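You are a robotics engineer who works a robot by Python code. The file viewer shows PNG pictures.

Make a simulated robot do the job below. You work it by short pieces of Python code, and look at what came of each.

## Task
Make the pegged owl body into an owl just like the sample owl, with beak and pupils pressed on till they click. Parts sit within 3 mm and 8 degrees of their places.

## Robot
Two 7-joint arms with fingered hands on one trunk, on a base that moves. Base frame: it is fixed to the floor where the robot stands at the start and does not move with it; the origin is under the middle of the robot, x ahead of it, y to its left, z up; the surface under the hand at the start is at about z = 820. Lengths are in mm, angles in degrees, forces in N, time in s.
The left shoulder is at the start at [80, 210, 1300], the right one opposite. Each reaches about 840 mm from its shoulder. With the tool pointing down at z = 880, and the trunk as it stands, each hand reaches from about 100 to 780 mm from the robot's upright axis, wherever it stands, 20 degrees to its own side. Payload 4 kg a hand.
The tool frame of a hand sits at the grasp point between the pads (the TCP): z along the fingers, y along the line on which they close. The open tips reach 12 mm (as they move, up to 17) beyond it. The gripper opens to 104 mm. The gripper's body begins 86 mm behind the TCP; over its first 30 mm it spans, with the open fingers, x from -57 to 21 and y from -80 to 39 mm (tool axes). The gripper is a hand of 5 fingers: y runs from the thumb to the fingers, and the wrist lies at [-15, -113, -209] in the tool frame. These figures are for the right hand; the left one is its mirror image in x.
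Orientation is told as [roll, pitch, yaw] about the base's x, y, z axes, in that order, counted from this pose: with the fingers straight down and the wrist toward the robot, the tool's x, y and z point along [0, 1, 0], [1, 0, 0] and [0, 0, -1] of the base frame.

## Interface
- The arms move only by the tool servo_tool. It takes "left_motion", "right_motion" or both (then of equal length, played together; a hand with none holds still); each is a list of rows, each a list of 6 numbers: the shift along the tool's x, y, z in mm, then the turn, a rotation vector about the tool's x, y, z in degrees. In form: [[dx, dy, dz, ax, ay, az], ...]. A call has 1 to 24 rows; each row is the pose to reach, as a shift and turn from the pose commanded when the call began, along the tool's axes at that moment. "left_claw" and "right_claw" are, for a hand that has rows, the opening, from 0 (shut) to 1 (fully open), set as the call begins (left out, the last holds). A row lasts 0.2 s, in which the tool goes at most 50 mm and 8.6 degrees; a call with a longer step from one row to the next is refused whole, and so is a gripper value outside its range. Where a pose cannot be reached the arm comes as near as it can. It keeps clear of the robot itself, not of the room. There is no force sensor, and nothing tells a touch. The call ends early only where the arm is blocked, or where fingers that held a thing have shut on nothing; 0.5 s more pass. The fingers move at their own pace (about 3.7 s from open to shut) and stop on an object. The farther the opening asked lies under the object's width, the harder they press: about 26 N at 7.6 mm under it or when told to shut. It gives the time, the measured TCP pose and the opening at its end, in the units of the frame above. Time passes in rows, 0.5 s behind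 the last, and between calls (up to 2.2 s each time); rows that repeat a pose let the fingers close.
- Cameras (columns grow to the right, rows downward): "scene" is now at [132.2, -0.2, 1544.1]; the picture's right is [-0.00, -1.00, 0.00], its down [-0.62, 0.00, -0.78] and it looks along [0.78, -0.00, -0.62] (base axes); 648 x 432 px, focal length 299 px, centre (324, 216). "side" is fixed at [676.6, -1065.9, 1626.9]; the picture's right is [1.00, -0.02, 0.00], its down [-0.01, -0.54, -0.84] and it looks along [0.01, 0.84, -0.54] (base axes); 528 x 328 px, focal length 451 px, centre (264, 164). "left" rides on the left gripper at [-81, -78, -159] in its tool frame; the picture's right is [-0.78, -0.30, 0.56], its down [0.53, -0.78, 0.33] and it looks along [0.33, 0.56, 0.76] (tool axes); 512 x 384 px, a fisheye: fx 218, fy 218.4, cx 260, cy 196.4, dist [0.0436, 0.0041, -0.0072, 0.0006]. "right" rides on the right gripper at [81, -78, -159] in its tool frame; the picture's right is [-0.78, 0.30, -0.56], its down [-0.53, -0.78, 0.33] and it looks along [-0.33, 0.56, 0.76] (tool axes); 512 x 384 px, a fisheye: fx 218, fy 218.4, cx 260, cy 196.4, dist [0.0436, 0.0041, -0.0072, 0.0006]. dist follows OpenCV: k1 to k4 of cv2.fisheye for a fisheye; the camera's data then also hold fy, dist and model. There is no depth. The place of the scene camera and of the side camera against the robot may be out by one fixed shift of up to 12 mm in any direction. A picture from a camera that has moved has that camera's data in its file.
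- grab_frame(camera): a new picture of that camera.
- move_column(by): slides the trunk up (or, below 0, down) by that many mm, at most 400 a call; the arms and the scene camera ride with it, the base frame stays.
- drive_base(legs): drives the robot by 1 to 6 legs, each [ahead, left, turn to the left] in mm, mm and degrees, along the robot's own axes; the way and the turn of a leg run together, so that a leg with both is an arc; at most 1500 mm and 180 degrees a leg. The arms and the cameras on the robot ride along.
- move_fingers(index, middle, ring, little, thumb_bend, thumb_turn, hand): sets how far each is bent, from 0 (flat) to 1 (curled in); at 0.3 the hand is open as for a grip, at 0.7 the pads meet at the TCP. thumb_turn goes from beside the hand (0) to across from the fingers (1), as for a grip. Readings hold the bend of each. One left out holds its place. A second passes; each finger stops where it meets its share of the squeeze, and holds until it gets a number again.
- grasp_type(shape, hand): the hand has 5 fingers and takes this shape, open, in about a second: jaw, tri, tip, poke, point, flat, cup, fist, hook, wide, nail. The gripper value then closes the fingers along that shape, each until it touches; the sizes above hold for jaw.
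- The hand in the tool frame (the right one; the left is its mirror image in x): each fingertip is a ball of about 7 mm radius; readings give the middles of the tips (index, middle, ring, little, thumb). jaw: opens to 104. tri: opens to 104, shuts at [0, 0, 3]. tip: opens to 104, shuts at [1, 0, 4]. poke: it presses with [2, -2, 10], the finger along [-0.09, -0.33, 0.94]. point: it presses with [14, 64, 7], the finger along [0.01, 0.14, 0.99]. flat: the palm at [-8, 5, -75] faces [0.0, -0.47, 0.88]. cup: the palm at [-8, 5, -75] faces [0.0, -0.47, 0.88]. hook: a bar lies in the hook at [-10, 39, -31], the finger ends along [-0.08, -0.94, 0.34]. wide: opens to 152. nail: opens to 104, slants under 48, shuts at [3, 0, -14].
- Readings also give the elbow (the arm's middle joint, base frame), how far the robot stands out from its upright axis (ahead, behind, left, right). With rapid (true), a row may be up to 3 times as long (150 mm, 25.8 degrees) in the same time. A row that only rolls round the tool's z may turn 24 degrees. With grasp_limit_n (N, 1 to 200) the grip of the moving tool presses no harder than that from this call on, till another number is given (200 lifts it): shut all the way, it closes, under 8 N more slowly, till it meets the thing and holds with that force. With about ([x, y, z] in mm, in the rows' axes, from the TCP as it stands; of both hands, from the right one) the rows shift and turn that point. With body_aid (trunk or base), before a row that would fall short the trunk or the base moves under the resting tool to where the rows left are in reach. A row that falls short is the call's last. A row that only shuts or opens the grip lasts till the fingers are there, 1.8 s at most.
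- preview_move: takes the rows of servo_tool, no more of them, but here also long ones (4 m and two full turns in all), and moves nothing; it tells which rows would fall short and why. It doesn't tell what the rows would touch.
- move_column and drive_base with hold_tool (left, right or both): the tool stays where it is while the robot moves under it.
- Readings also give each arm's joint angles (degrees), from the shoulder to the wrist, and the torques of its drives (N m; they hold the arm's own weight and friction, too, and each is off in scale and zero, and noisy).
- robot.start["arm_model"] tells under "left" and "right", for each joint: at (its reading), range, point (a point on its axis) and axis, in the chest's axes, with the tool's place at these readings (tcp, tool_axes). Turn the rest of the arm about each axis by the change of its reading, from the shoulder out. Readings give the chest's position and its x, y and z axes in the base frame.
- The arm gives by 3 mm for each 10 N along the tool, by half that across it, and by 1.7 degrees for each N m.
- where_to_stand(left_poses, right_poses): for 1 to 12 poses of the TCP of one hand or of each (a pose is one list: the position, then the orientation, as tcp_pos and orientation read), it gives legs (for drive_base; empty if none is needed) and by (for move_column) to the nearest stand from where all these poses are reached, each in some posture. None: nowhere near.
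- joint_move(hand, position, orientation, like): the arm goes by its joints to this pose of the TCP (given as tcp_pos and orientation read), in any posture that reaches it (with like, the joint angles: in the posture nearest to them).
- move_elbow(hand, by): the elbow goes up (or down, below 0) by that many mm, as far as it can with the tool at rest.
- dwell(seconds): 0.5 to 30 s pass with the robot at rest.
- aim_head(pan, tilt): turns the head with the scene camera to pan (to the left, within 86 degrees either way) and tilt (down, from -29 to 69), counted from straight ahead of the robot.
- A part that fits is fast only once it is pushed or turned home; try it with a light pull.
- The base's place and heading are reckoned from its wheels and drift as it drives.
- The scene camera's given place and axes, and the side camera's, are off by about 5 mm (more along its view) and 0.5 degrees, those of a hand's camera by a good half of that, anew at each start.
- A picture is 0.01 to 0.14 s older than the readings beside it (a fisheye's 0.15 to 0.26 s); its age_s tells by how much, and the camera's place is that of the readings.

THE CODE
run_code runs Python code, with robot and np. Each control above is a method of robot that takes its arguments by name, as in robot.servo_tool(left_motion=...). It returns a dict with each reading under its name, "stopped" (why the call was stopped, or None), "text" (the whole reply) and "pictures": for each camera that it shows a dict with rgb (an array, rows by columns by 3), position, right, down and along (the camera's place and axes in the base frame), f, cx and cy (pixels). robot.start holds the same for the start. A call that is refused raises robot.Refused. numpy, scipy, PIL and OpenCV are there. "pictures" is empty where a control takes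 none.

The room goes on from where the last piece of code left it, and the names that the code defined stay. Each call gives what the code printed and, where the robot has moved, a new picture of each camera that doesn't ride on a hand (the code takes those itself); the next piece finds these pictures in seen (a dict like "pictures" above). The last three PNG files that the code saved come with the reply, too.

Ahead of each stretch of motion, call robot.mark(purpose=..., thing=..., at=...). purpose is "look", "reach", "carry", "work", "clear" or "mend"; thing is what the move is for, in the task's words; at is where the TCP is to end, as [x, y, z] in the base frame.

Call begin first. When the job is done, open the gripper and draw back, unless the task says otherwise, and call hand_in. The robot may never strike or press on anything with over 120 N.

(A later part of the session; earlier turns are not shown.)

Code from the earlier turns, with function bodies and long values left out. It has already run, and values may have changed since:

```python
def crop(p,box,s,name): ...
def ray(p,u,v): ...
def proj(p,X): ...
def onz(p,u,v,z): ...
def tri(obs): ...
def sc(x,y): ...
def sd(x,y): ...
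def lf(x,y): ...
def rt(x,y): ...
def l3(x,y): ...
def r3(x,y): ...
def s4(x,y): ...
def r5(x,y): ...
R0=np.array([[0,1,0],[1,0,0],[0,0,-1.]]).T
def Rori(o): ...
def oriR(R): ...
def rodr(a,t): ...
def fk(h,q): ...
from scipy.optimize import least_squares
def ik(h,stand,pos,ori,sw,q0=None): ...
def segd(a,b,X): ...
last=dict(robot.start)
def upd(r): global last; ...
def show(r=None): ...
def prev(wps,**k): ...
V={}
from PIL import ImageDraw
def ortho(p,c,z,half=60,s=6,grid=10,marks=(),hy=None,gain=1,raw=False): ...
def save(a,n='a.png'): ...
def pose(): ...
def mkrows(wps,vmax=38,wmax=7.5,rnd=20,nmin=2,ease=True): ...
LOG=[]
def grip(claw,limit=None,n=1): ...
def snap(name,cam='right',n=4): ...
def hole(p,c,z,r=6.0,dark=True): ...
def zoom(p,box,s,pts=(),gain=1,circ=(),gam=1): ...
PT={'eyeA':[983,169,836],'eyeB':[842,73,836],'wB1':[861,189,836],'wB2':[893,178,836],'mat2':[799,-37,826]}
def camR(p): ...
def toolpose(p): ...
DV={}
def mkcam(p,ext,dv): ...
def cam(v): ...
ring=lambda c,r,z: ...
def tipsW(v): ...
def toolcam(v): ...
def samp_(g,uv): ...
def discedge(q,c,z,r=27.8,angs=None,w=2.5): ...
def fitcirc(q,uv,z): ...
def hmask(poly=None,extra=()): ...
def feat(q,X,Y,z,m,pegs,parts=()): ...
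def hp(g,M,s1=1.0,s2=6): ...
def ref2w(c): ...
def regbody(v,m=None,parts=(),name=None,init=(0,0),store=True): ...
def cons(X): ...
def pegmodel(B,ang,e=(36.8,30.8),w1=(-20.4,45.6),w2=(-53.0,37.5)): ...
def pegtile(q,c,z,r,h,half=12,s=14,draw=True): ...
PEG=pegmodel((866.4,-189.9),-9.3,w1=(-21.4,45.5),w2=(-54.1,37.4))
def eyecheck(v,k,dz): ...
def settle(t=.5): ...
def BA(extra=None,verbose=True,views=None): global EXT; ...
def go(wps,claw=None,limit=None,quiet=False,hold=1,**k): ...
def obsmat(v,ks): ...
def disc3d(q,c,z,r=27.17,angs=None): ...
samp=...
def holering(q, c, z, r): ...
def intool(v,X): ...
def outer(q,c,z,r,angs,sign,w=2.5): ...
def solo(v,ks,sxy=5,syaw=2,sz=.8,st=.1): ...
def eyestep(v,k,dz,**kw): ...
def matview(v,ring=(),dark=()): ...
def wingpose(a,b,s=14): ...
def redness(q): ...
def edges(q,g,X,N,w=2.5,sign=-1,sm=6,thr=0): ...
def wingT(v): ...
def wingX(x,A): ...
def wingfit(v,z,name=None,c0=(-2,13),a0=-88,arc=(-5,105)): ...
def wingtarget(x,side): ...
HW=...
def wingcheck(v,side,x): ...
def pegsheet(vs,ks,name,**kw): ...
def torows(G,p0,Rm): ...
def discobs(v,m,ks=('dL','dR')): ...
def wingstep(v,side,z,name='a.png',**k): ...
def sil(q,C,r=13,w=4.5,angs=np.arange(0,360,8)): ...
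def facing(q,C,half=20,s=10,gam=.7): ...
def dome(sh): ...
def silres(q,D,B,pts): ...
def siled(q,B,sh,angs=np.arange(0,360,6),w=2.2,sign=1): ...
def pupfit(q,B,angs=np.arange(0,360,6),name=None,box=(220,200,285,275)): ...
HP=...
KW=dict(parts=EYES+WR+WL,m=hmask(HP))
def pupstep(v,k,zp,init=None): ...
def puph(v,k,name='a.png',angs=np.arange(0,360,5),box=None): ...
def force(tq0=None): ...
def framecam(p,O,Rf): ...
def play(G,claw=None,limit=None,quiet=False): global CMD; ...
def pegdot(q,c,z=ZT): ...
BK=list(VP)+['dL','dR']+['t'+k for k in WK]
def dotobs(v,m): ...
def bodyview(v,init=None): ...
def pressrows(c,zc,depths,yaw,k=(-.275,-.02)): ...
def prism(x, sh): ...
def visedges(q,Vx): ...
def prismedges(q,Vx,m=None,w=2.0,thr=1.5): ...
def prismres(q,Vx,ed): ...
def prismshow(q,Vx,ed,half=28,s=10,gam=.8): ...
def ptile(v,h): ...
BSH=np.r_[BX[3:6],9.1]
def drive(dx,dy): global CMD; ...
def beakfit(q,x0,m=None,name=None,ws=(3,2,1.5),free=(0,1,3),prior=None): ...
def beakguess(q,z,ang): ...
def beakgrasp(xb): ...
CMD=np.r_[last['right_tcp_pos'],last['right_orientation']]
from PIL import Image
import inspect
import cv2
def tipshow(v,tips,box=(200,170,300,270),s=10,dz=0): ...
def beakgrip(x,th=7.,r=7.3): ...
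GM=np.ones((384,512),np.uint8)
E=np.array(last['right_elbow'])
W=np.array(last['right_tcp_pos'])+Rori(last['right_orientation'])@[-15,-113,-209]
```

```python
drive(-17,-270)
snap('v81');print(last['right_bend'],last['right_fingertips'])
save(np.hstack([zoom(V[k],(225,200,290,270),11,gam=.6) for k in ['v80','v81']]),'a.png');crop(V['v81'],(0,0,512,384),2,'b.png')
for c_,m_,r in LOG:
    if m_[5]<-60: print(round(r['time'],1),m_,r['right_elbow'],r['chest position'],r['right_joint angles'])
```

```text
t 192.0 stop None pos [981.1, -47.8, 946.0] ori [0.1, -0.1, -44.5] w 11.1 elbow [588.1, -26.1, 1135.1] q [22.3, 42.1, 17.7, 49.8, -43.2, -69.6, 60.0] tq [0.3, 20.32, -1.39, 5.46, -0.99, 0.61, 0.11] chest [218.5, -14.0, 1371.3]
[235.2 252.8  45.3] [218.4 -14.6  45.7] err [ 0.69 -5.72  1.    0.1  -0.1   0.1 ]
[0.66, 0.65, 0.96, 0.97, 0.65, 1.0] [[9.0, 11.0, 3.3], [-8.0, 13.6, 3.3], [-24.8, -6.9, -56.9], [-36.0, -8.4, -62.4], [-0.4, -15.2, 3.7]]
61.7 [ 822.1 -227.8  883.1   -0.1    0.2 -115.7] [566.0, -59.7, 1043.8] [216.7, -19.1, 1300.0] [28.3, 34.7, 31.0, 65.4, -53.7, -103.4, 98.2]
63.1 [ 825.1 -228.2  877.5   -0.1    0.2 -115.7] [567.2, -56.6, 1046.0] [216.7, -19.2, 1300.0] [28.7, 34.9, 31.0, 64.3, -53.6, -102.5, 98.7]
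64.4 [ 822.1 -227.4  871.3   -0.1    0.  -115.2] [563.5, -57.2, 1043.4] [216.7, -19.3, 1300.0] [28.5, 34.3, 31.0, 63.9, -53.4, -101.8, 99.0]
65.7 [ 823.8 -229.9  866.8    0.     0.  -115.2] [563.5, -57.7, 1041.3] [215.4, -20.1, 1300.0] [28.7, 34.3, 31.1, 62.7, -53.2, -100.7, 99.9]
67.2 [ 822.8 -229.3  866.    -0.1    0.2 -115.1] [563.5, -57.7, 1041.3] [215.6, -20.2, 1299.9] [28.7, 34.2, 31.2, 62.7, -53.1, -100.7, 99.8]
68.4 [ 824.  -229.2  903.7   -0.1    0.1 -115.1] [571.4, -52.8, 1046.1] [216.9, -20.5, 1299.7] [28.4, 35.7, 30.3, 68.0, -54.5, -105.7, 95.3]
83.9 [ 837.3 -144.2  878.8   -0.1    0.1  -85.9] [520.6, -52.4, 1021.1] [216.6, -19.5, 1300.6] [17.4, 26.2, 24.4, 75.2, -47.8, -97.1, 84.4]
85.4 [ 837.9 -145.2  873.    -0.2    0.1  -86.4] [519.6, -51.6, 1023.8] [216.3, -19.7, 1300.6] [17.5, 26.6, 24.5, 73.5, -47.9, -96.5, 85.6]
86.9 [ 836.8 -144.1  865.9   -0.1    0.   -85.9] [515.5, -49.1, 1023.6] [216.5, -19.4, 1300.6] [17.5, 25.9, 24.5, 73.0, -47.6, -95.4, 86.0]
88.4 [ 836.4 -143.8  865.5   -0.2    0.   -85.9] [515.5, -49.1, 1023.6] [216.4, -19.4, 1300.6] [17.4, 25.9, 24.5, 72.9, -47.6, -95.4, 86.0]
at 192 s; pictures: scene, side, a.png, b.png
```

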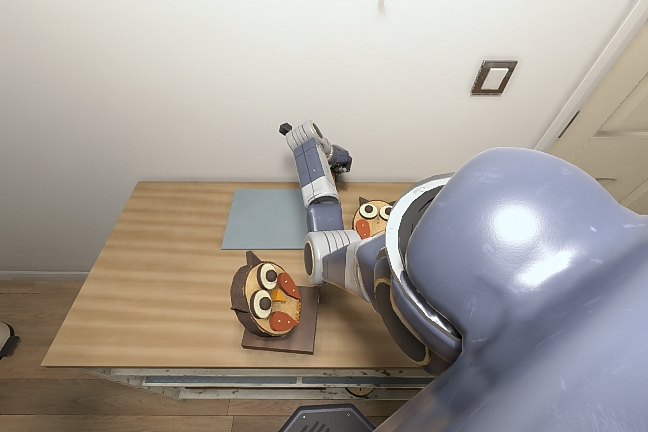

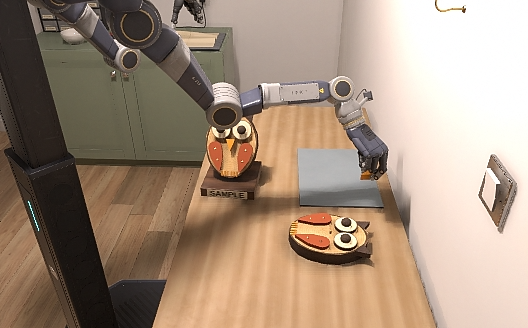

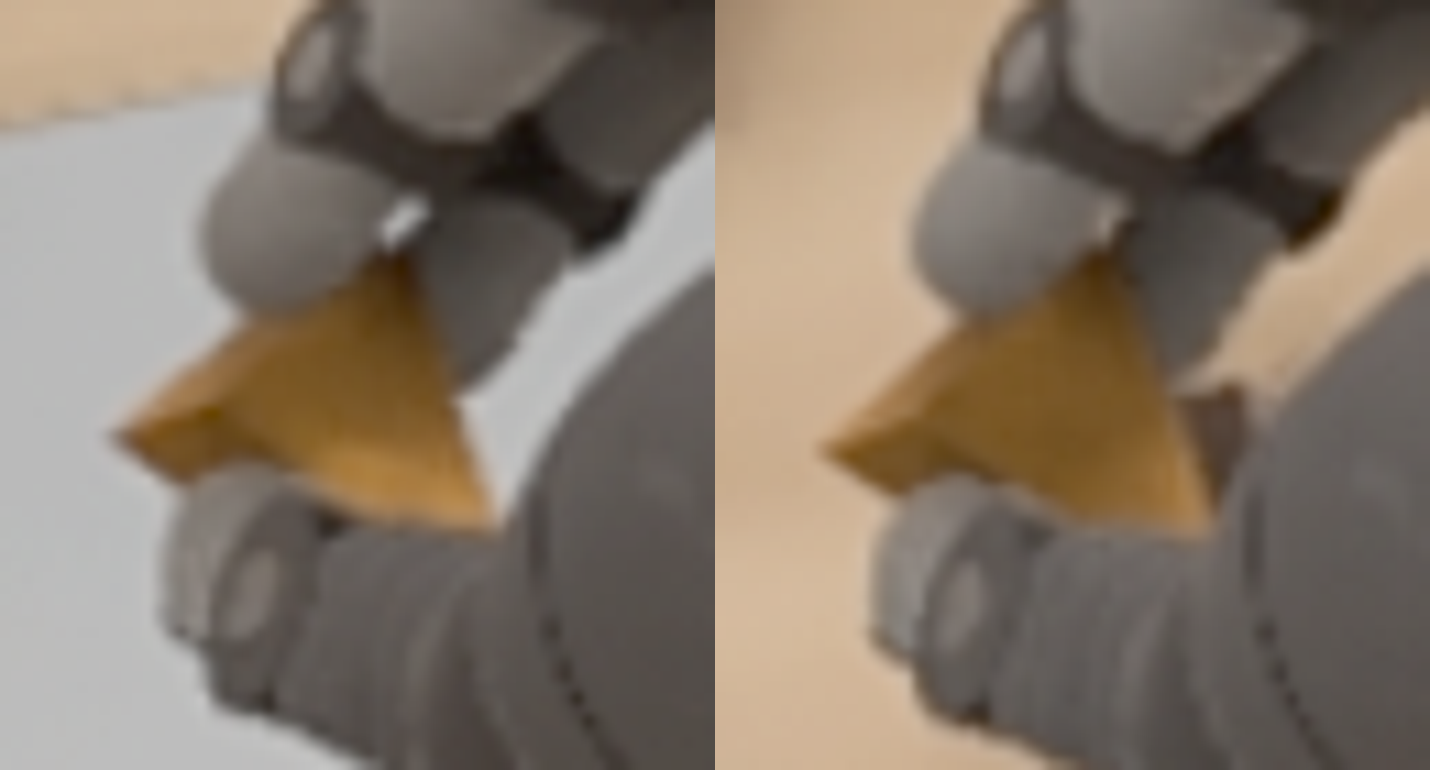

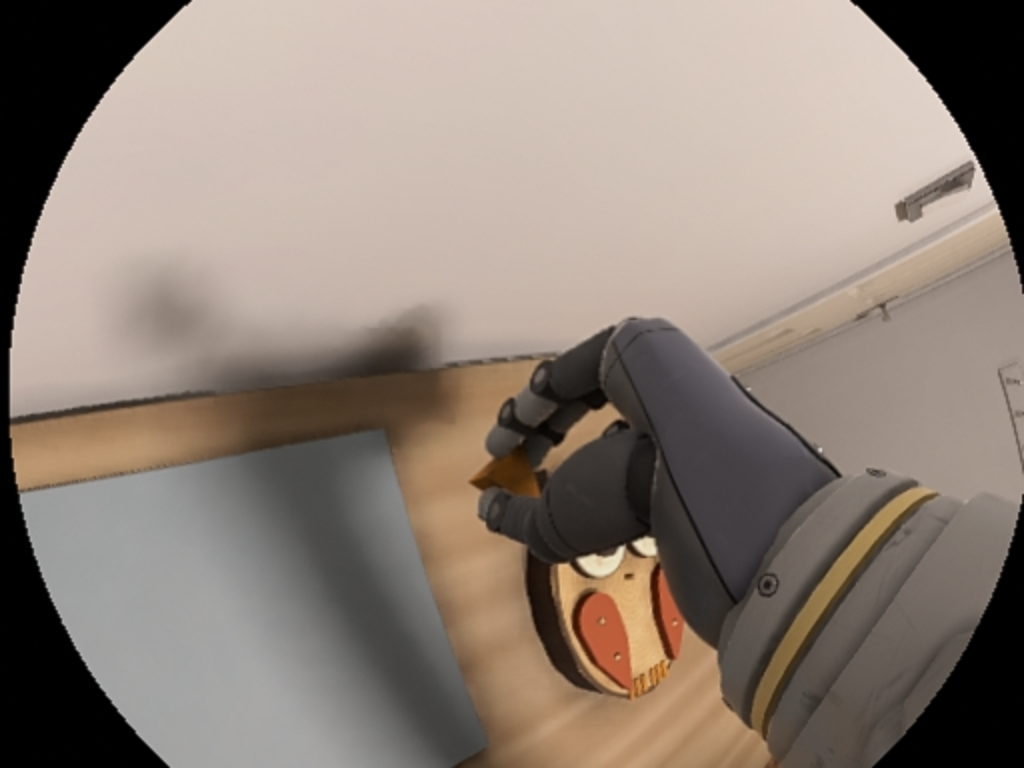

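```python
CMD[:2]=np.array(last['right_tcp_pos'][:2])-[.2,-.1];print(CMD)
q=cam('v81');print(q['T']);print({k:v_.round(1) for k,v_ in PT.items() if k[0] in 'dt'},BK,ref2w(PEG['B']),KW['parts'])
box=(270,260,350,355);s=10;im=Image.fromarray(zoom(q,box,s,gam=.8));d=ImageDraw.Draw(im)
for X in [PT[k] for k in PT if k[0]=='t']+[np.r_[ref2w(PEG['B'])[:2],850.1],np.r_[ref2w(PEG['B'])[:2],858.4]]:
    a,b=(proj(q,X)+.5-box[:2])*s;d.ellipse([a-3,b-3,a+3,b+3],fill=(0,255,0))
im.save('a.png')
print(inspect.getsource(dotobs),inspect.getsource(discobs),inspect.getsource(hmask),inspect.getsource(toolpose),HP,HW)
```

```text
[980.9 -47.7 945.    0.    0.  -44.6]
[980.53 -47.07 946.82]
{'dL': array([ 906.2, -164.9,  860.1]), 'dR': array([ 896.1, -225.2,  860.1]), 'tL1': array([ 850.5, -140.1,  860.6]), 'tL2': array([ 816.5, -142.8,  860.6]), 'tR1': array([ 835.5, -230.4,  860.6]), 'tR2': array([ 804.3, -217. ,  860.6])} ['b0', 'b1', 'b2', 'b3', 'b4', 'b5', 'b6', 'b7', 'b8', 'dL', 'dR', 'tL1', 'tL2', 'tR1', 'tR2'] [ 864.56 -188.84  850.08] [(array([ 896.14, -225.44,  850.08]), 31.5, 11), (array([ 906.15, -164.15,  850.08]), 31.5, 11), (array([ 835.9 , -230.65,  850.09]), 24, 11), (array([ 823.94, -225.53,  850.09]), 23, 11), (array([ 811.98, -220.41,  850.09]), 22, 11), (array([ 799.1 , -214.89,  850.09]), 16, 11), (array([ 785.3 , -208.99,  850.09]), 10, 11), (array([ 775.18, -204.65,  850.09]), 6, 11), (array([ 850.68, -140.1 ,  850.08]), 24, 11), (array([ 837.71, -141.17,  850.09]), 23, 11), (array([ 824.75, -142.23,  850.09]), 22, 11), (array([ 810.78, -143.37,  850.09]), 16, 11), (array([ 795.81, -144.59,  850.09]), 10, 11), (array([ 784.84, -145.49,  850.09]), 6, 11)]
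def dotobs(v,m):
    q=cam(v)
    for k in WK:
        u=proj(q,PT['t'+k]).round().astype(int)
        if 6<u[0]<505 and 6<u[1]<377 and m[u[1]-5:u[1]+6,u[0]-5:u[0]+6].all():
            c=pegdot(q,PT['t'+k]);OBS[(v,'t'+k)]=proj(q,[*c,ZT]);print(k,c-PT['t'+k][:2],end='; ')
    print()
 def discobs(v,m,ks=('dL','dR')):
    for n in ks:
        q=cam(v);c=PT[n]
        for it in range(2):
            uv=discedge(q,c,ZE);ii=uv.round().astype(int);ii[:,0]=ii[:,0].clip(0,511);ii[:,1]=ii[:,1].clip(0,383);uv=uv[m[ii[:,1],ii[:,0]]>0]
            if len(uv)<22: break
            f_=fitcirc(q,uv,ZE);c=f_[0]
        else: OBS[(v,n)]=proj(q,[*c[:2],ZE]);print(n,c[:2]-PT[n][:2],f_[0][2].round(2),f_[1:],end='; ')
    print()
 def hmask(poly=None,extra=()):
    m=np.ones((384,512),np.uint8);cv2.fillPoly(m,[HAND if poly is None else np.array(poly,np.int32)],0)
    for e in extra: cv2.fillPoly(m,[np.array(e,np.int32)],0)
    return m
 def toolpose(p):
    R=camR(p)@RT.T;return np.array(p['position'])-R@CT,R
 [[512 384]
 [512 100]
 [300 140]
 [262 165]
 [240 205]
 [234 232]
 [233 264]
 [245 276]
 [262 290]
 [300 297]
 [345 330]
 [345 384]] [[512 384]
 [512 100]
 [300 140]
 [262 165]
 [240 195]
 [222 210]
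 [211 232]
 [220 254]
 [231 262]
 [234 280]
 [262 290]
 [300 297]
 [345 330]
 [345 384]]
at 192 s; pictures: a.png
```

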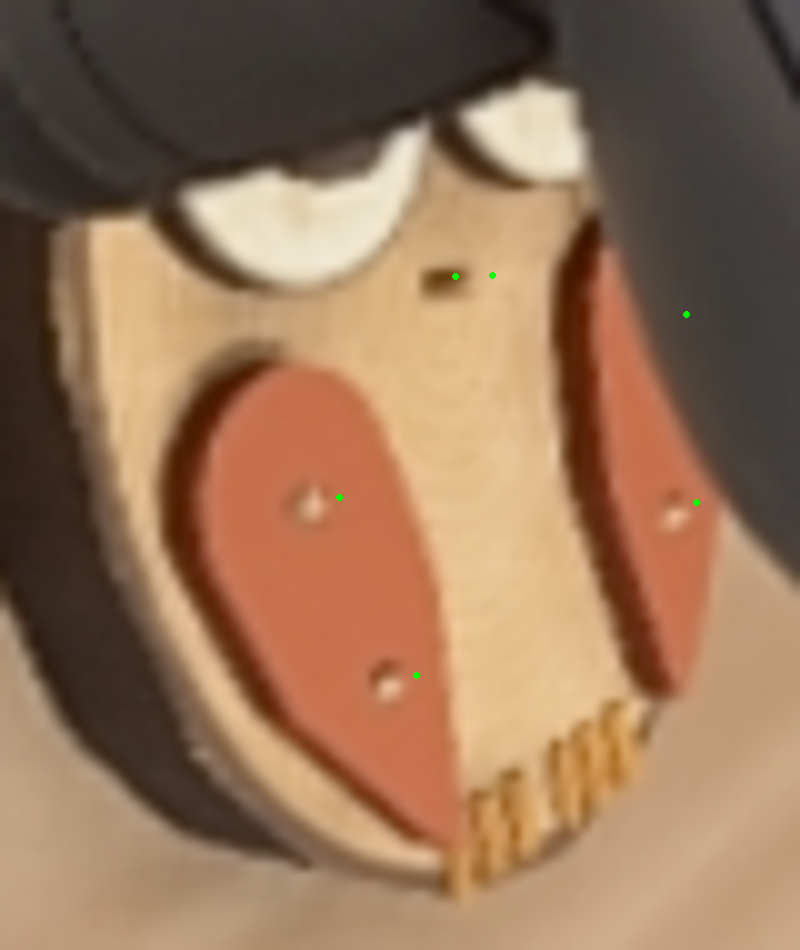

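```python
for k,(a,b) in {'tL1':(312,506),'tL2':(390,685),'tR2':(676,514)}.items():
    print(k,onz(q,270+a/10-.5,260+b/10-.5,860.6)-PT[k])
print({k:DV[k].round(2) for k in list(DV)[-4:]},DV['v37'],DV['v38'])
wp=[([905,-150,935],-62),([868,-182,897],-73.3)]
print(prev(wp))
for r_ in mkrows(wp,vmax=28,wmax=6):
    qq,d,E,W=ik('right',(216,-16.6,45.7,1371),r_[:3],r_[3:],-15);print(r_.round(),round(d),E.round(),round(segd(E,W,samp)))
```

```text
tL1 [1.59 5.56 0.  ]
tL2 [1.88 5.65 0.  ]
tR2 [1.29 5.99 0.  ]
{'v67': array([-2.28,  0.77, -0.01,  0.06, -0.07,  0.36]), 'v68': array([ 0.56,  1.88, -0.52, -0.02,  0.  ,  0.41]), 'v69': array([-1.29,  1.25, -0.31,  0.01,  0.02,  0.43]), 'v70': array([-2.04,  2.46,  1.03,  0.03, -0.07,  0.55])} [-1.98  0.29  1.16 -0.1  -0.04 -0.01] [-2.35  0.96  0.87 -0.06 -0.04 -0.18]
every row is in reach
right fingertips at the last pose, as now bent (base frame): [[879.0, -190.0, 894.0], [864.0, -197.0, 894.0], [841.0, -183.0, 955.0], [831.0, -185.0, 960.0], [863.0, -167.0, 895.0]]
[975. -56. 944.   0.   0. -46.] 526 [ 588.  -24. 1134.] 173
[962. -73. 943.   0.   0. -49.] 516 [ 578.  -27. 1126.] 171
[947. -94. 941.   0.   0. -52.] 504 [ 567.  -32. 1118.] 170
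[ 931. -114.  938.    0.    0.  -56.] 494 [ 557.  -37. 1111.] 171
[ 916. -135.  935.    0.    0.  -60.] 484 [ 547.  -41. 1105.] 172
[ 899. -154.  927.    0.    0.  -64.] 478 [ 538.  -45. 1100.] 174
[ 884. -168.  913.    0.    0.  -69.] 478 [ 529.  -48. 1096.] 174
[ 873. -178.  902.    0.    0.  -72.] 479 [ 524.  -51. 1094.] 174
[ 868. -182.  897.    0.    0.  -73.] 480 [ 522.  -52. 1093.] 174
at 192 s; pictures: scene, side
```

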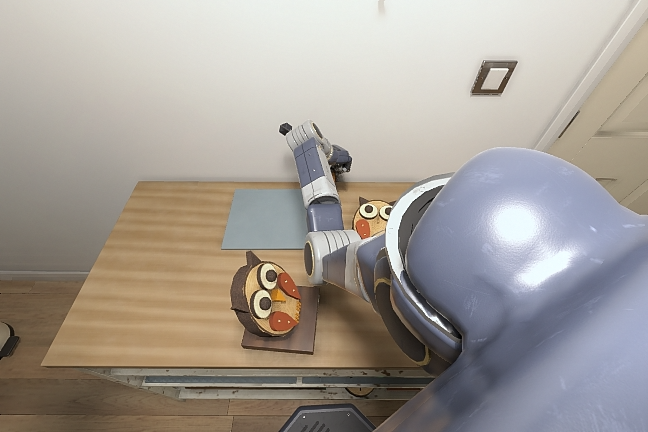

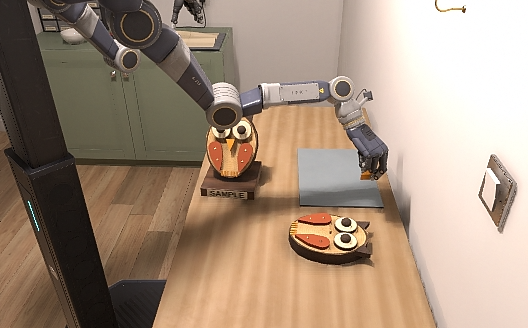

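```python
robot.mark(purpose='carry',thing='beak',at=[867.3,-182.7,874.])
go([([905,-150,935],-62),([868.5,-183,891],-73.5)],claw=.06,limit=5,vmax=26,wmax=6,rnd=15,hold=1)
snap('v82');print(last['right_bend'],last['right_fingertips'])
save(np.hstack([zoom(V[k],(225,200,290,270),11,gam=.6) for k in ['v81','v82']]),'a.png');crop(V['v82'],(130,110,370,370),4,'b.png')
```

```text
t 194.7 stop None pos [868.8, -182.0, 891.2] ori [0.2, -0.1, -73.6] w 12.9 elbow [517.4, -62.2, 1090.6] q [25.4, 24.4, 25.1, 66.2, -45.8, -77.0, 75.6] tq [0.04, 13.58, -1.04, 5.85, -0.95, 0.2, 0.09] chest [217.7, -14.8, 1370.9]
  cmd [ 868.5 -183.   891.     0.     0.   -73.5] err [ 0.3  1.   0.2  0.2 -0.1 -0.1] tips [[9.0, 11.0, 3.3], [-8.7, 13.6, 4.6], [1.0, -14.7, 1.4]]
[0.67, 0.65, 1.0, 1.0, 0.64, 1.0] [[9.0, 11.0, 3.3], [-8.7, 13.6, 4.6], [-25.0, -5.9, -64.5], [-36.9, -8.0, -69.1], [1.0, -14.7, 1.4]]
at 195 s; pictures: scene, side, a.png, b.png
```

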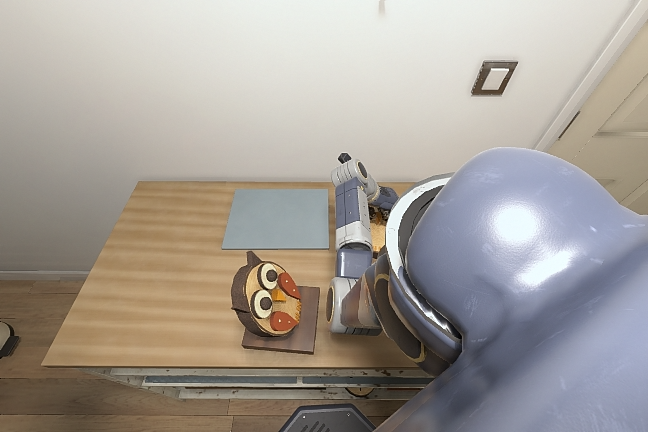

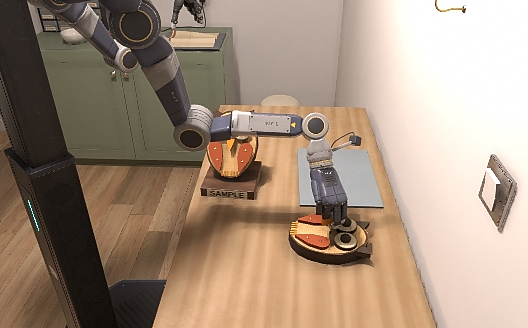

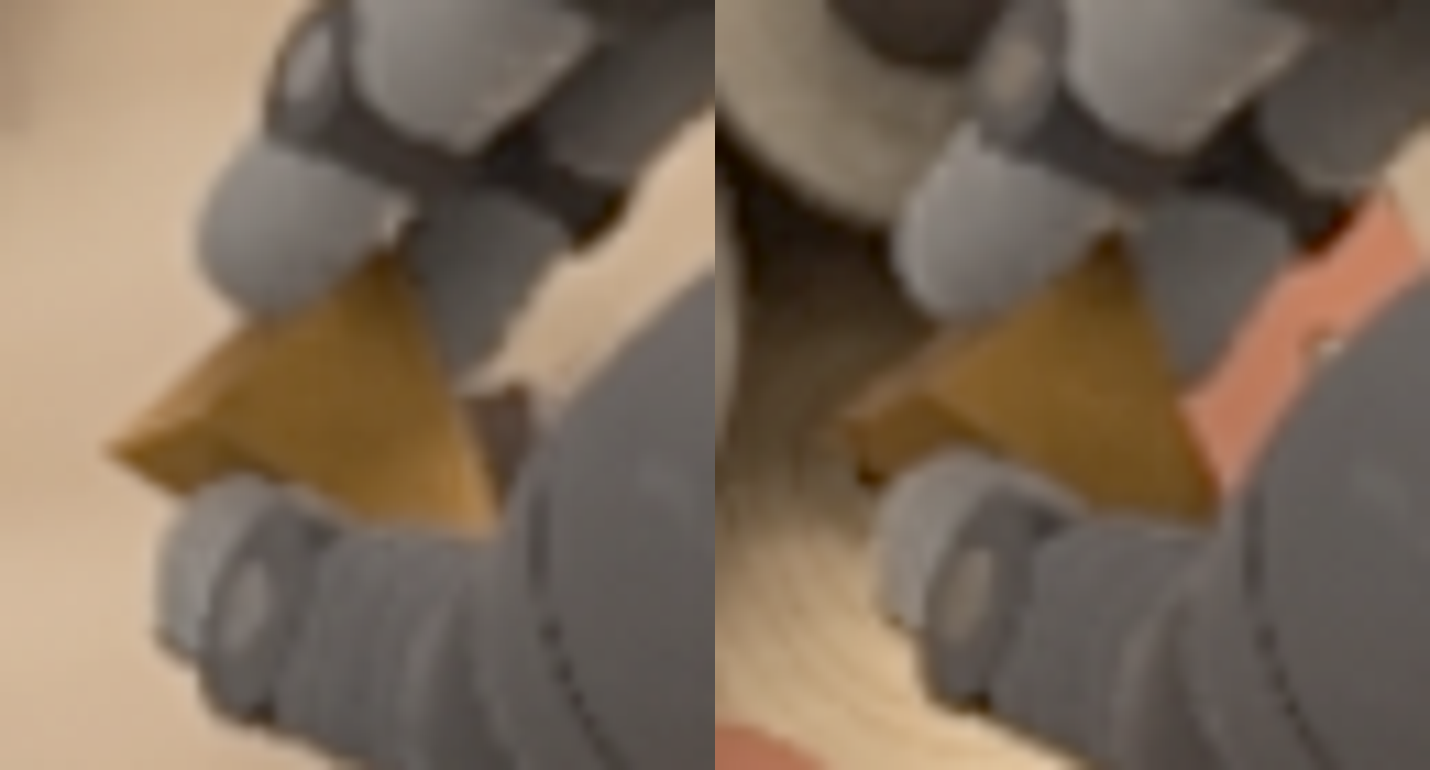

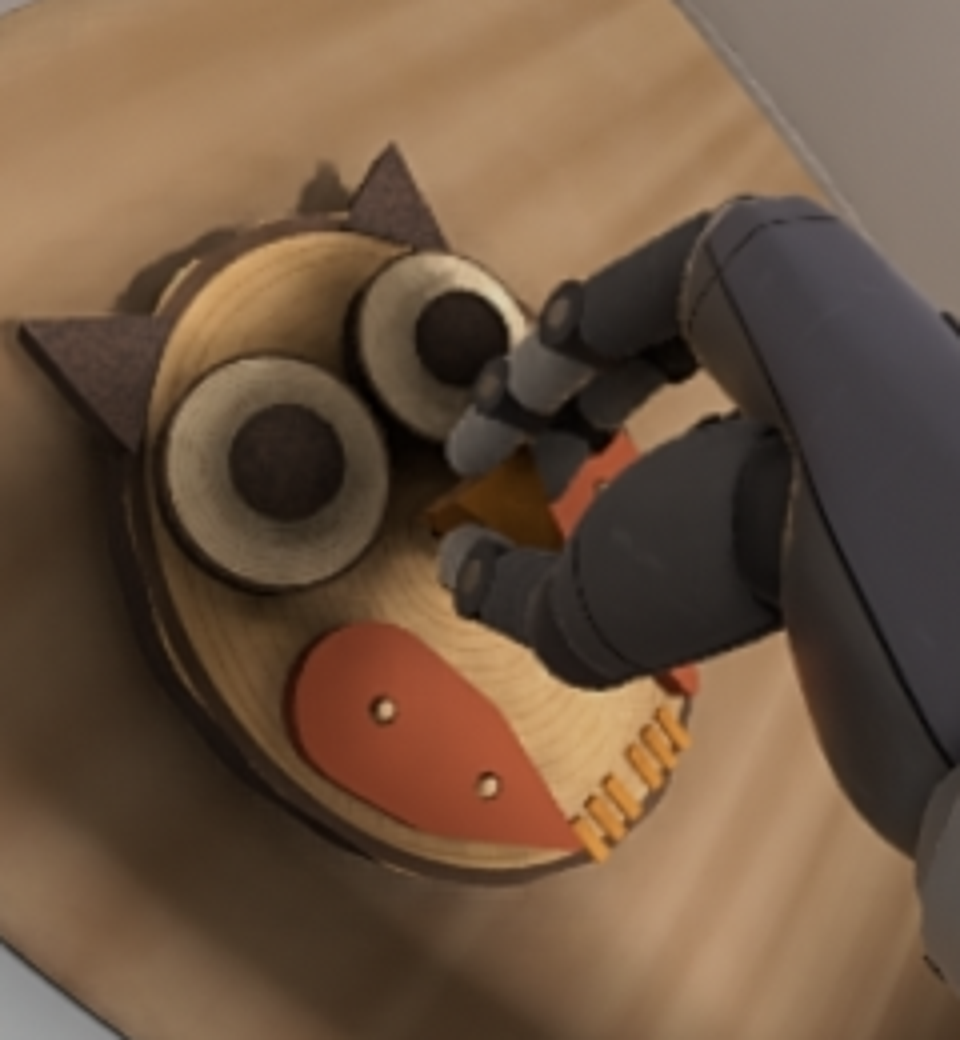

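```python
KW['m']=hmask(HP)
snap('v82',n=12)
def bodyreg(v,init):
    DV[v]=np.r_[init,0,0,0,0]
    for it in range(2):
        regbody(v,**KW);discobs(v,KW['m']);dotobs(v,KW['m']);q=solo(v,BK,syaw=1.,sxy=10)
    return q
q=bodyreg('v82',(-1.6,-5.7));print(q['T'],oriR(q['R']))
PB=ref2w(PEG['B']);print('peg in tool level',R0@intool('v82',np.r_[PB[:2],858.4]))
save(zoom(V['v82'],(230,212,278,256),22,gam=.5),'a.png')
a=V['v82']['rgb'].astype(float);ch=(a[...,0]-a[...,2])/(a[...,0]+a[...,2]+4)
save(np.array(Image.fromarray((np.clip(ch[212:256,230:278],0,1)*255).astype(np.uint8)).resize((48*22,44*22),Image.BICUBIC)),'b.png')
```

```text
v82 reg [ 0.9  -1.63  1.2  -0.45] ncc 0.87 n 3117
dL [ 0.92 -1.82] 27.28 (np.float64(0.12), 60); dR [ 1.16 -1.64] 27.2 (np.float64(0.11), 32); 
L1 [ 0.74 -1.4 ]; L2 [ 0.82 -1.  ]; 
solo v82 [-2.62 -4.51 -0.71 -0.06  0.06  0.14] cost 9.0 4 T-cmd [-2.59 -3.44 -0.11]
v82 reg [-0.11  0.01  0.74  0.17] ncc 0.87 n 3060
dL [-0.12 -0.23] 27.18 (np.float64(0.13), 60); dR [0.21 0.1 ] 27.19 (np.float64(0.13), 33); 
L1 [-0.14 -0.07]; L2 [0.05 0.25]; 
solo v82 [-2.58 -4.49 -0.69 -0.05  0.05  0.18] cost 7.4 4 T-cmd [-2.56 -3.43 -0.08]
[ 865.94 -186.43  890.92] [  0.13  -0.38 -73.43]
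peg in tool level [  1.7   -2.08 -32.52]
at 195 s; pictures: a.png, b.png
```

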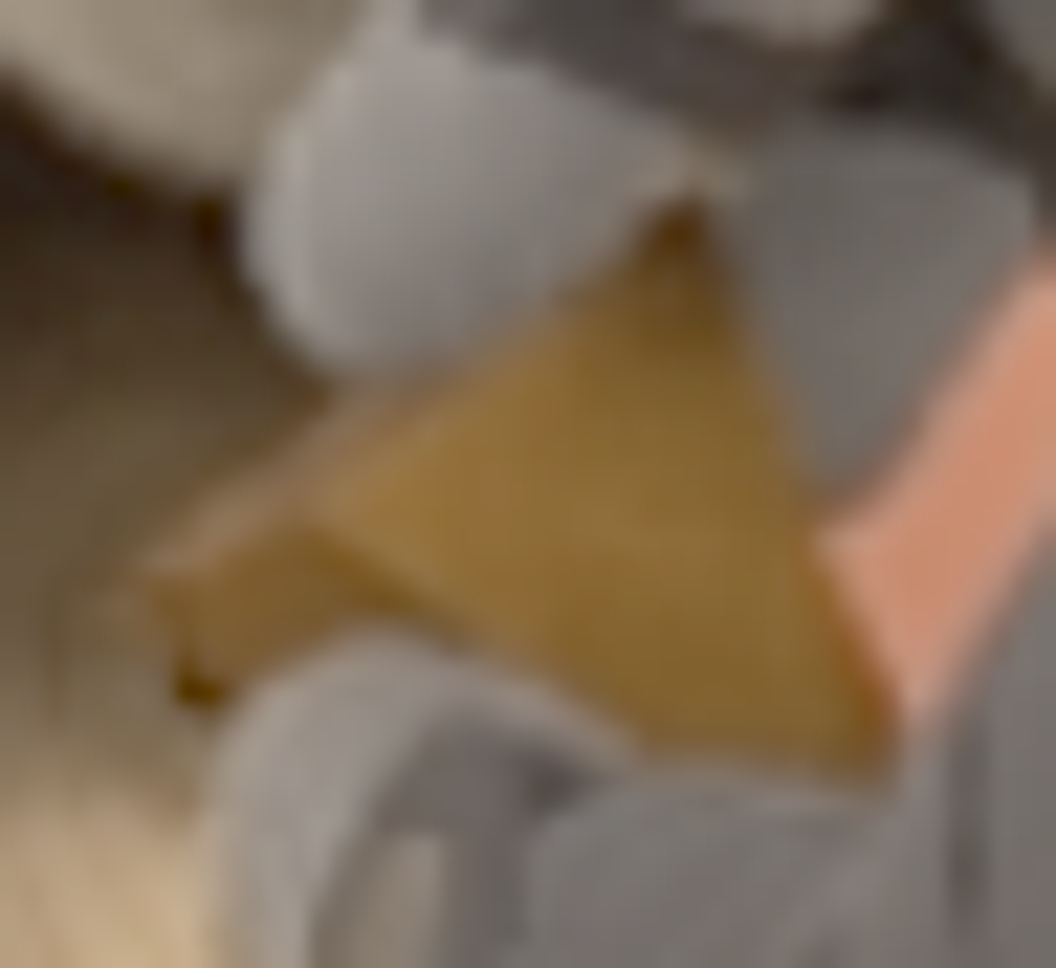

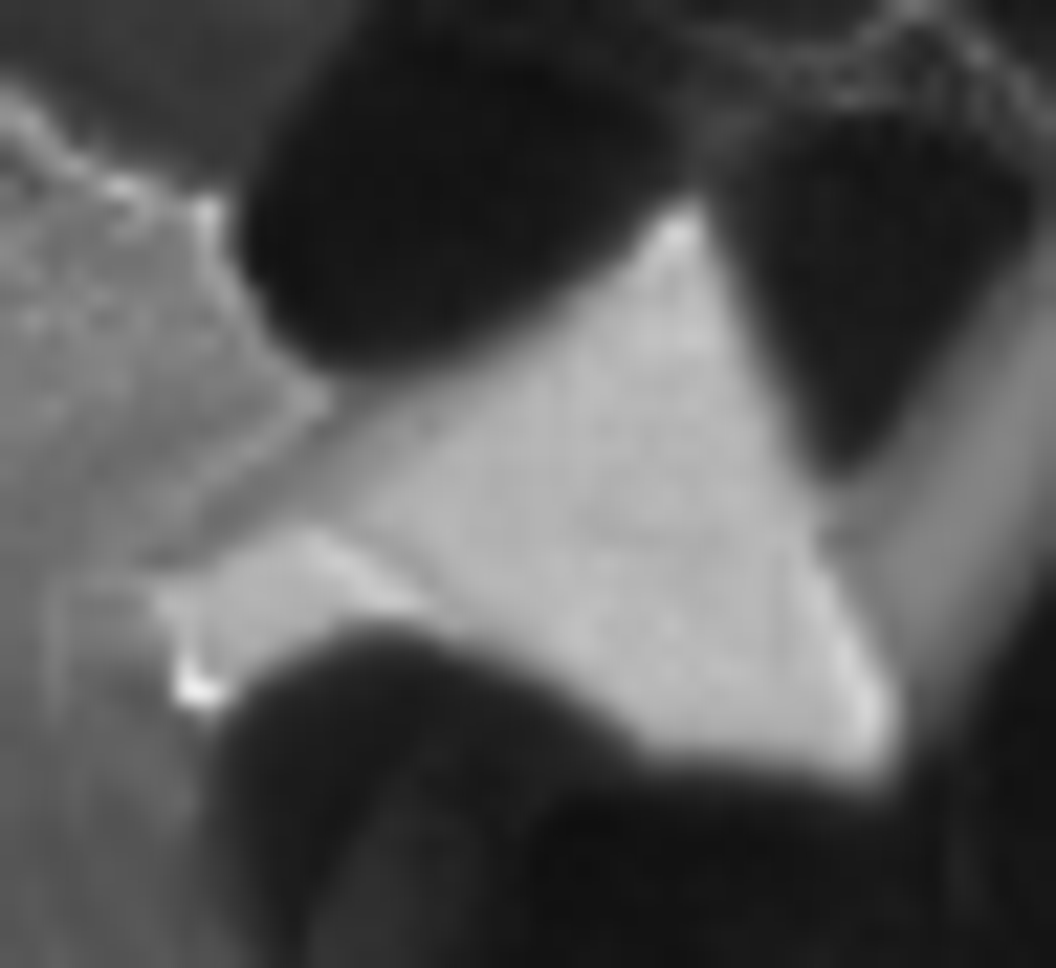

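```python
GM=np.ones((384,512),np.uint8)
cv2.fillPoly(GM,[np.array([[238,252],[240,244],[246,240],[252,241],[260,245],[269,245],[272,240],[290,225],[290,280],[238,280]])],0)
cv2.fillPoly(GM,[np.array([[240,222],[244,229],[251,229],[256,224],[259,219],[250,210]])],0)
ims=[]
for k,x0 in (('v80',[0,-1,-19.3,-117,0,0]),('v81',[-.8,-1,-19.3,-117,0,0]),('v82',[.7,-1.8,-19,-117,0,0])):
    qt=toolcam(k)
    xh=beakfit(qt,x0,GM,'t.png',ws=(1.8,1.5,1.3));i1=np.array(Image.open('t.png'))[130:750,130:750]
    xh_=beakfit(qt,xh,GM,'t.png',ws=(1.5,1.3),free=(0,1,2,3,4,5),prior=[5,5,.5,5,2,2]);i2=np.array(Image.open('t.png'))[130:750,130:750]
    ims.append(np.vstack([i1,i2]))
save(np.hstack(ims),'a.png')
def manfit(k,pts,lines,box,s,x0,sig):
    qt=toolcam(k);U=lambda p:np.array(box)+np.array(p)/s-.5
    def f(x):
        P=proj(qt,prism(x,BSH));r=[]
        for i,p,w in pts:r+=list((P[i]-U(p))/w)
        for i,j,p,w in lines:
            d=P[j]-P[i];n=np.array([-d[1],d[0]])/np.linalg.norm(d);r.append((U(p)-P[i])@n/w)
        return np.r_[r,(x-x0)/sig]
    s_=least_squares(f,x0);print(k,s_.x,np.sqrt(np.diag(np.linalg.inv(s_.jac.T@s_.jac))),s_.fun.round(1));return s_.x
for sg in (.01,4): manfit('v82',[(3,(690,187),.5),(4,(300,515),.4),(1,(120,582),.8)],[(3,5,(812,520),.3),(3,5,(885,715),.4),(4,5,(430,605),.3),(0,1,(320,410),.4),(0,1,(200,515),.4)],(230,212),22,np.array([0,-1.5,-19.2,-117,0,0]),np.array([5,5,.7,5,sg,sg]))
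```

```text
beak [   0.04   -1.11  -19.3  -117.7     0.      0.  ] med 0.19 44
beak [  -0.12   -0.87  -19.49 -116.64    2.25    2.29] med 0.17 86
beak [  -0.06   -0.6   -19.3  -112.39    0.      0.  ] med 0.16 42
beak [  -0.25   -0.55  -18.99 -112.75   -0.07    0.09] med 0.14 42
beak [   1.59   -0.76  -19.   -113.5     0.      0.  ] med 0.23 49
beak [   0.95   -0.96  -18.98 -114.64   -0.17    2.57] med 0.12 48
v82 [   1.39   -1.12  -19.55 -116.65   -0.      0.  ] [0.4  0.36 0.67 0.95 0.01 0.01] [ 1.3 -1.2 -0.1  0.2 -0.7  0.3  0.8 -0.5 -0.9  0.1 -0.4  0.3  0.1 -0.5  0.1 -0.   0. ]
v82 [   0.74   -0.92  -19.37 -116.73    0.17    2.02] [0.59 0.45 0.68 0.99 1.17 1.35] [ 0.6 -1.   0.2 -0.2 -1.   0.8  0.3 -0.5 -0.3  0.4 -0.1  0.1  0.1 -0.2  0.1  0.   0.5]
at 195 s; pictures: t.png, a.png
```

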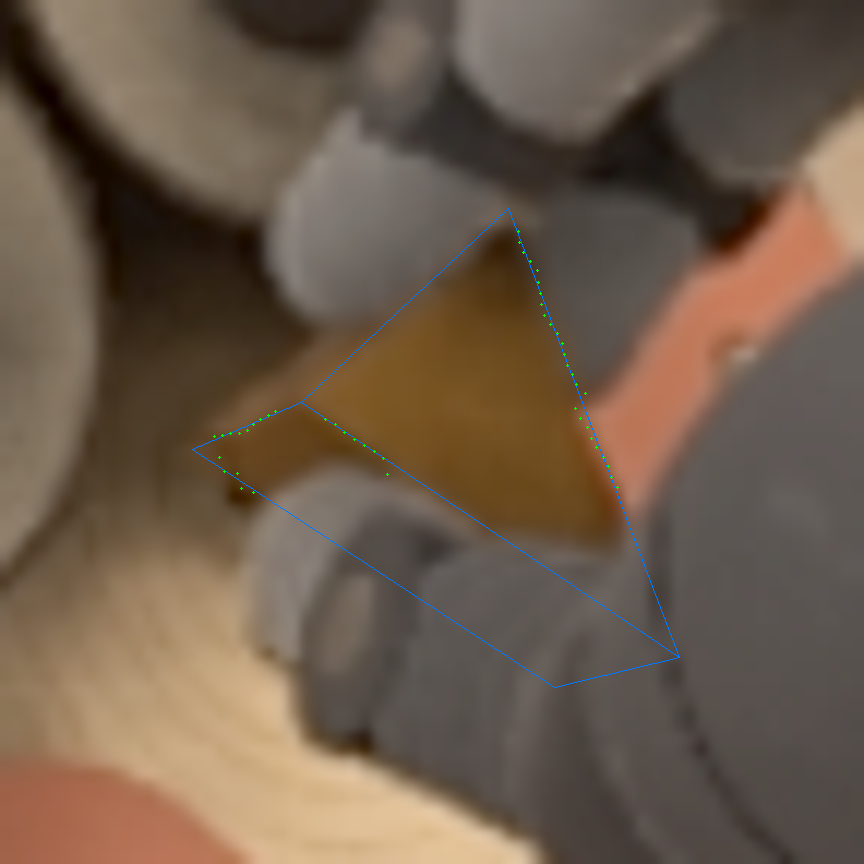

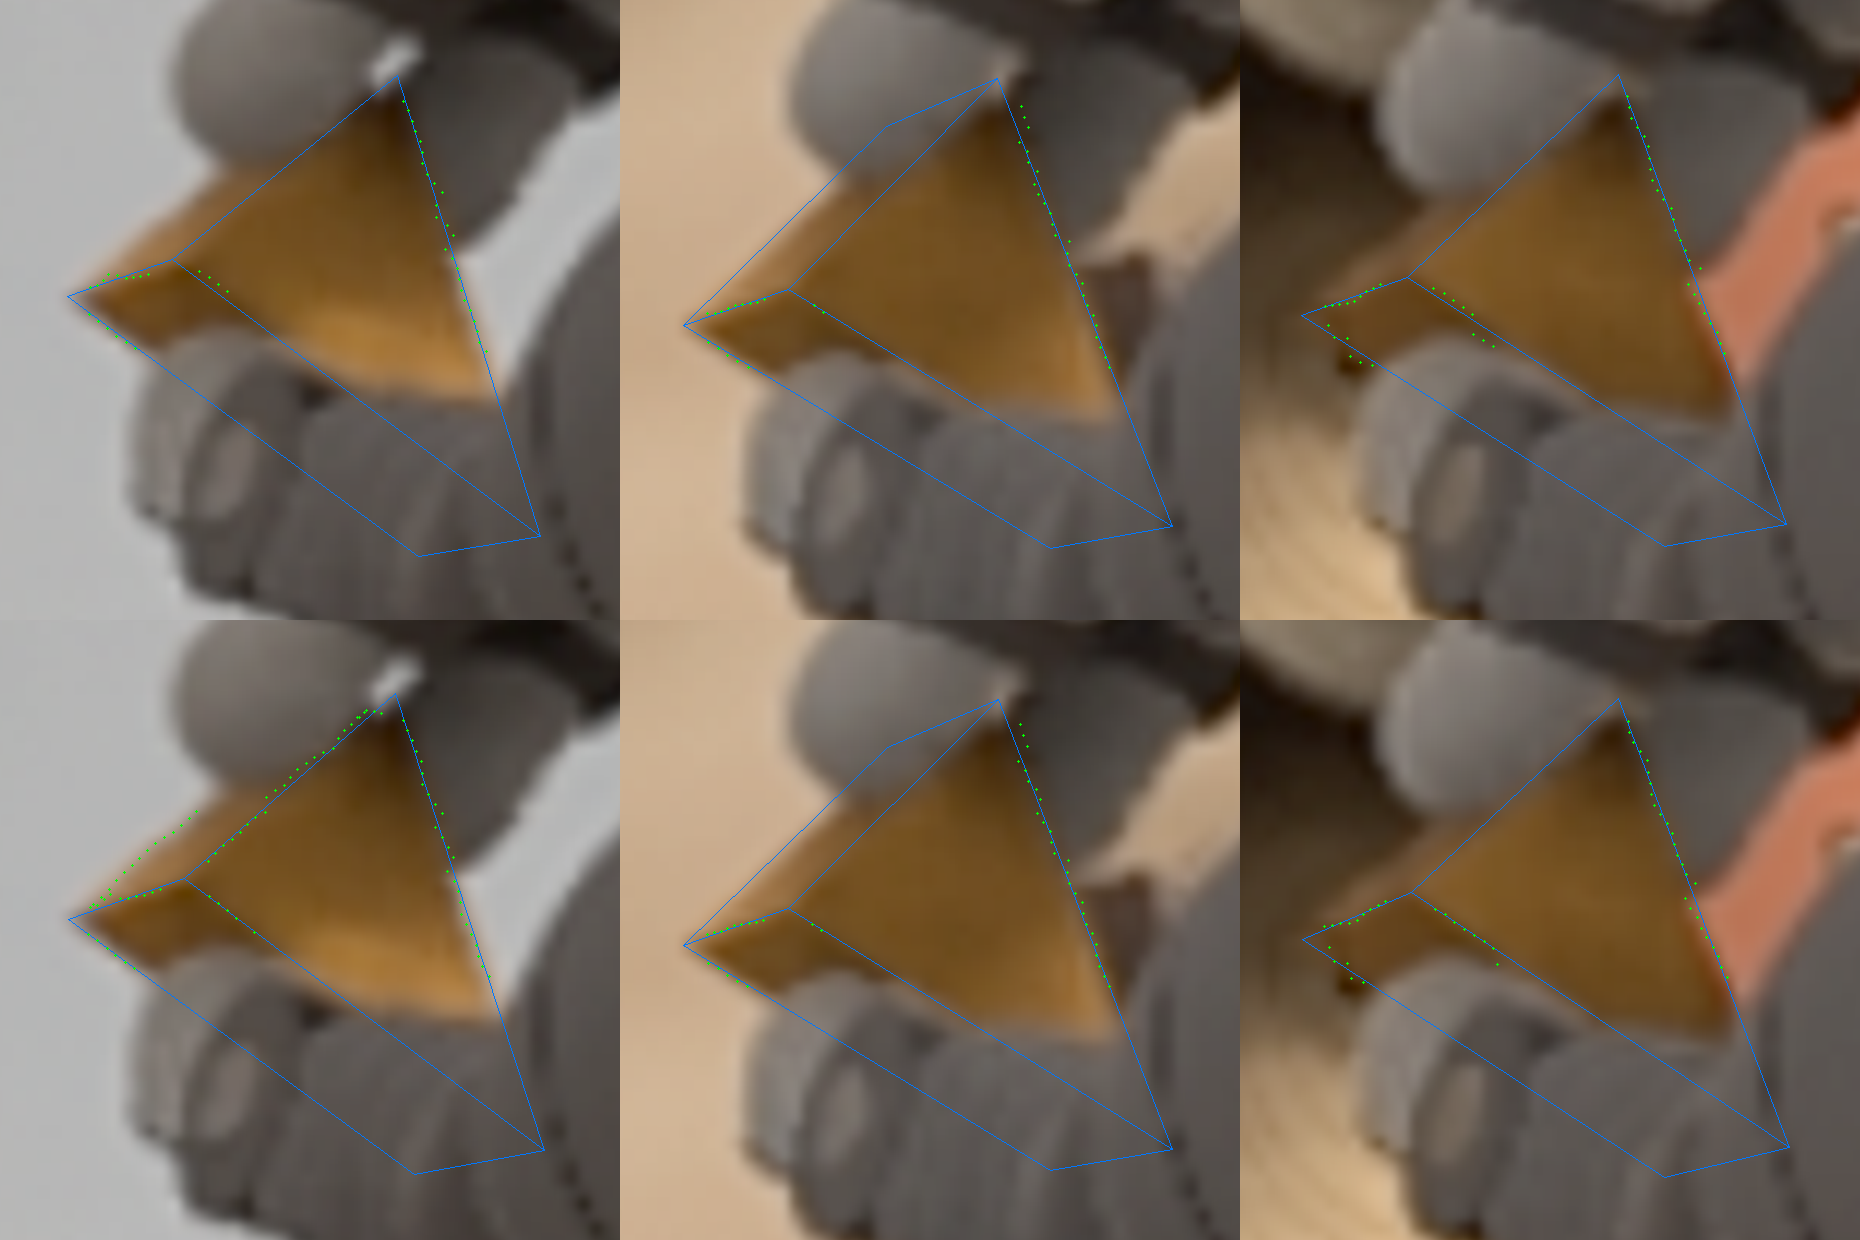

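```python
go([([868.3,-183.6,880.5],-73.7)],vmax=5,hold=1)
def look(v,x0=[1,-1,-19.2,-115.5,0,0]):
    global q,xh,xh_
    snap(v,n=8);q=bodyreg(v,DV[list(DV)[-1]][:2]);print('T',q['T'],oriR(q['R']))
    print('peg in tool level',R0@intool(v,np.r_[PB[:2],858.4]))
    qt=toolcam(v);xh=beakfit(qt,x0,GM,None,ws=(1.8,1.5,1.3));xh_=beakfit(qt,xh,GM,'a.png',ws=(1.5,1.3),free=(0,1,2,3,4,5),prior=[5,5,.5,5,2,2])
look('v83')
save(np.hstack([zoom(V[k],(225,200,290,270),11,gam=.55) for k in ['v82','v83']]),'b.png')
```

```text
t 195.8 stop None pos [868.0, -184.6, 881.2] ori [0.2, -0.1, -73.6] w 12.8 elbow [519.7, -56.0, 1090.4] q [25.7, 24.2, 25.2, 64.5, -46.1, -75.6, 76.6] tq [0.06, 13.56, -0.86, 5.79, -0.93, 0.33, 0.1] chest [217.5, -14.8, 1370.9]
  cmd [ 868.3 -183.6  880.5    0.     0.   -73.7] err [-0.3 -1.   0.7  0.2 -0.1  0.1] tips [[9.0, 11.0, 3.3], [-8.7, 13.6, 4.6], [-0.1, -14.2, 2.2]]
v83 reg [-0.57 -1.25  1.02 -0.32] ncc 0.86 n 2962
dL [-0.68 -1.45] 27.25 (np.float64(0.12), 60); dR [-0.59 -1.21] 27.37 (np.float64(0.1), 30); 
L1 [-0.81 -1.26]; L2 [-0.68 -0.81]; 
solo v83 [-1.94 -3.45 -0.4  -0.06  0.04  0.14] cost 7.0 4 T-cmd [-1.74 -3.7   1.9 ]
v83 reg [ 0.01 -0.    0.82  0.11] ncc 0.864 n 2892
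dL [-0.07 -0.14] 27.19 (np.float64(0.11), 60); dR [0.19 0.17] 27.31 (np.float64(0.09), 30); 
L1 [-0.12 -0.15]; L2 [0.08 0.22]; 
solo v83 [-1.94 -3.44 -0.4  -0.06  0.04  0.14] cost 7.2 4 T-cmd [-1.74 -3.7   1.9 ]
T [ 866.56 -187.3   882.4 ] [  0.2   -0.31 -73.37]
peg in tool level [  0.77  -2.43 -23.99]
beak [   2.06   -0.33  -19.2  -114.19    0.      0.  ] med 0.16 52
beak [   1.29   -1.95  -19.06 -118.33   -6.9     1.94] med 0.09 51
at 196 s; pictures: scene, side, a.png, b.png
```

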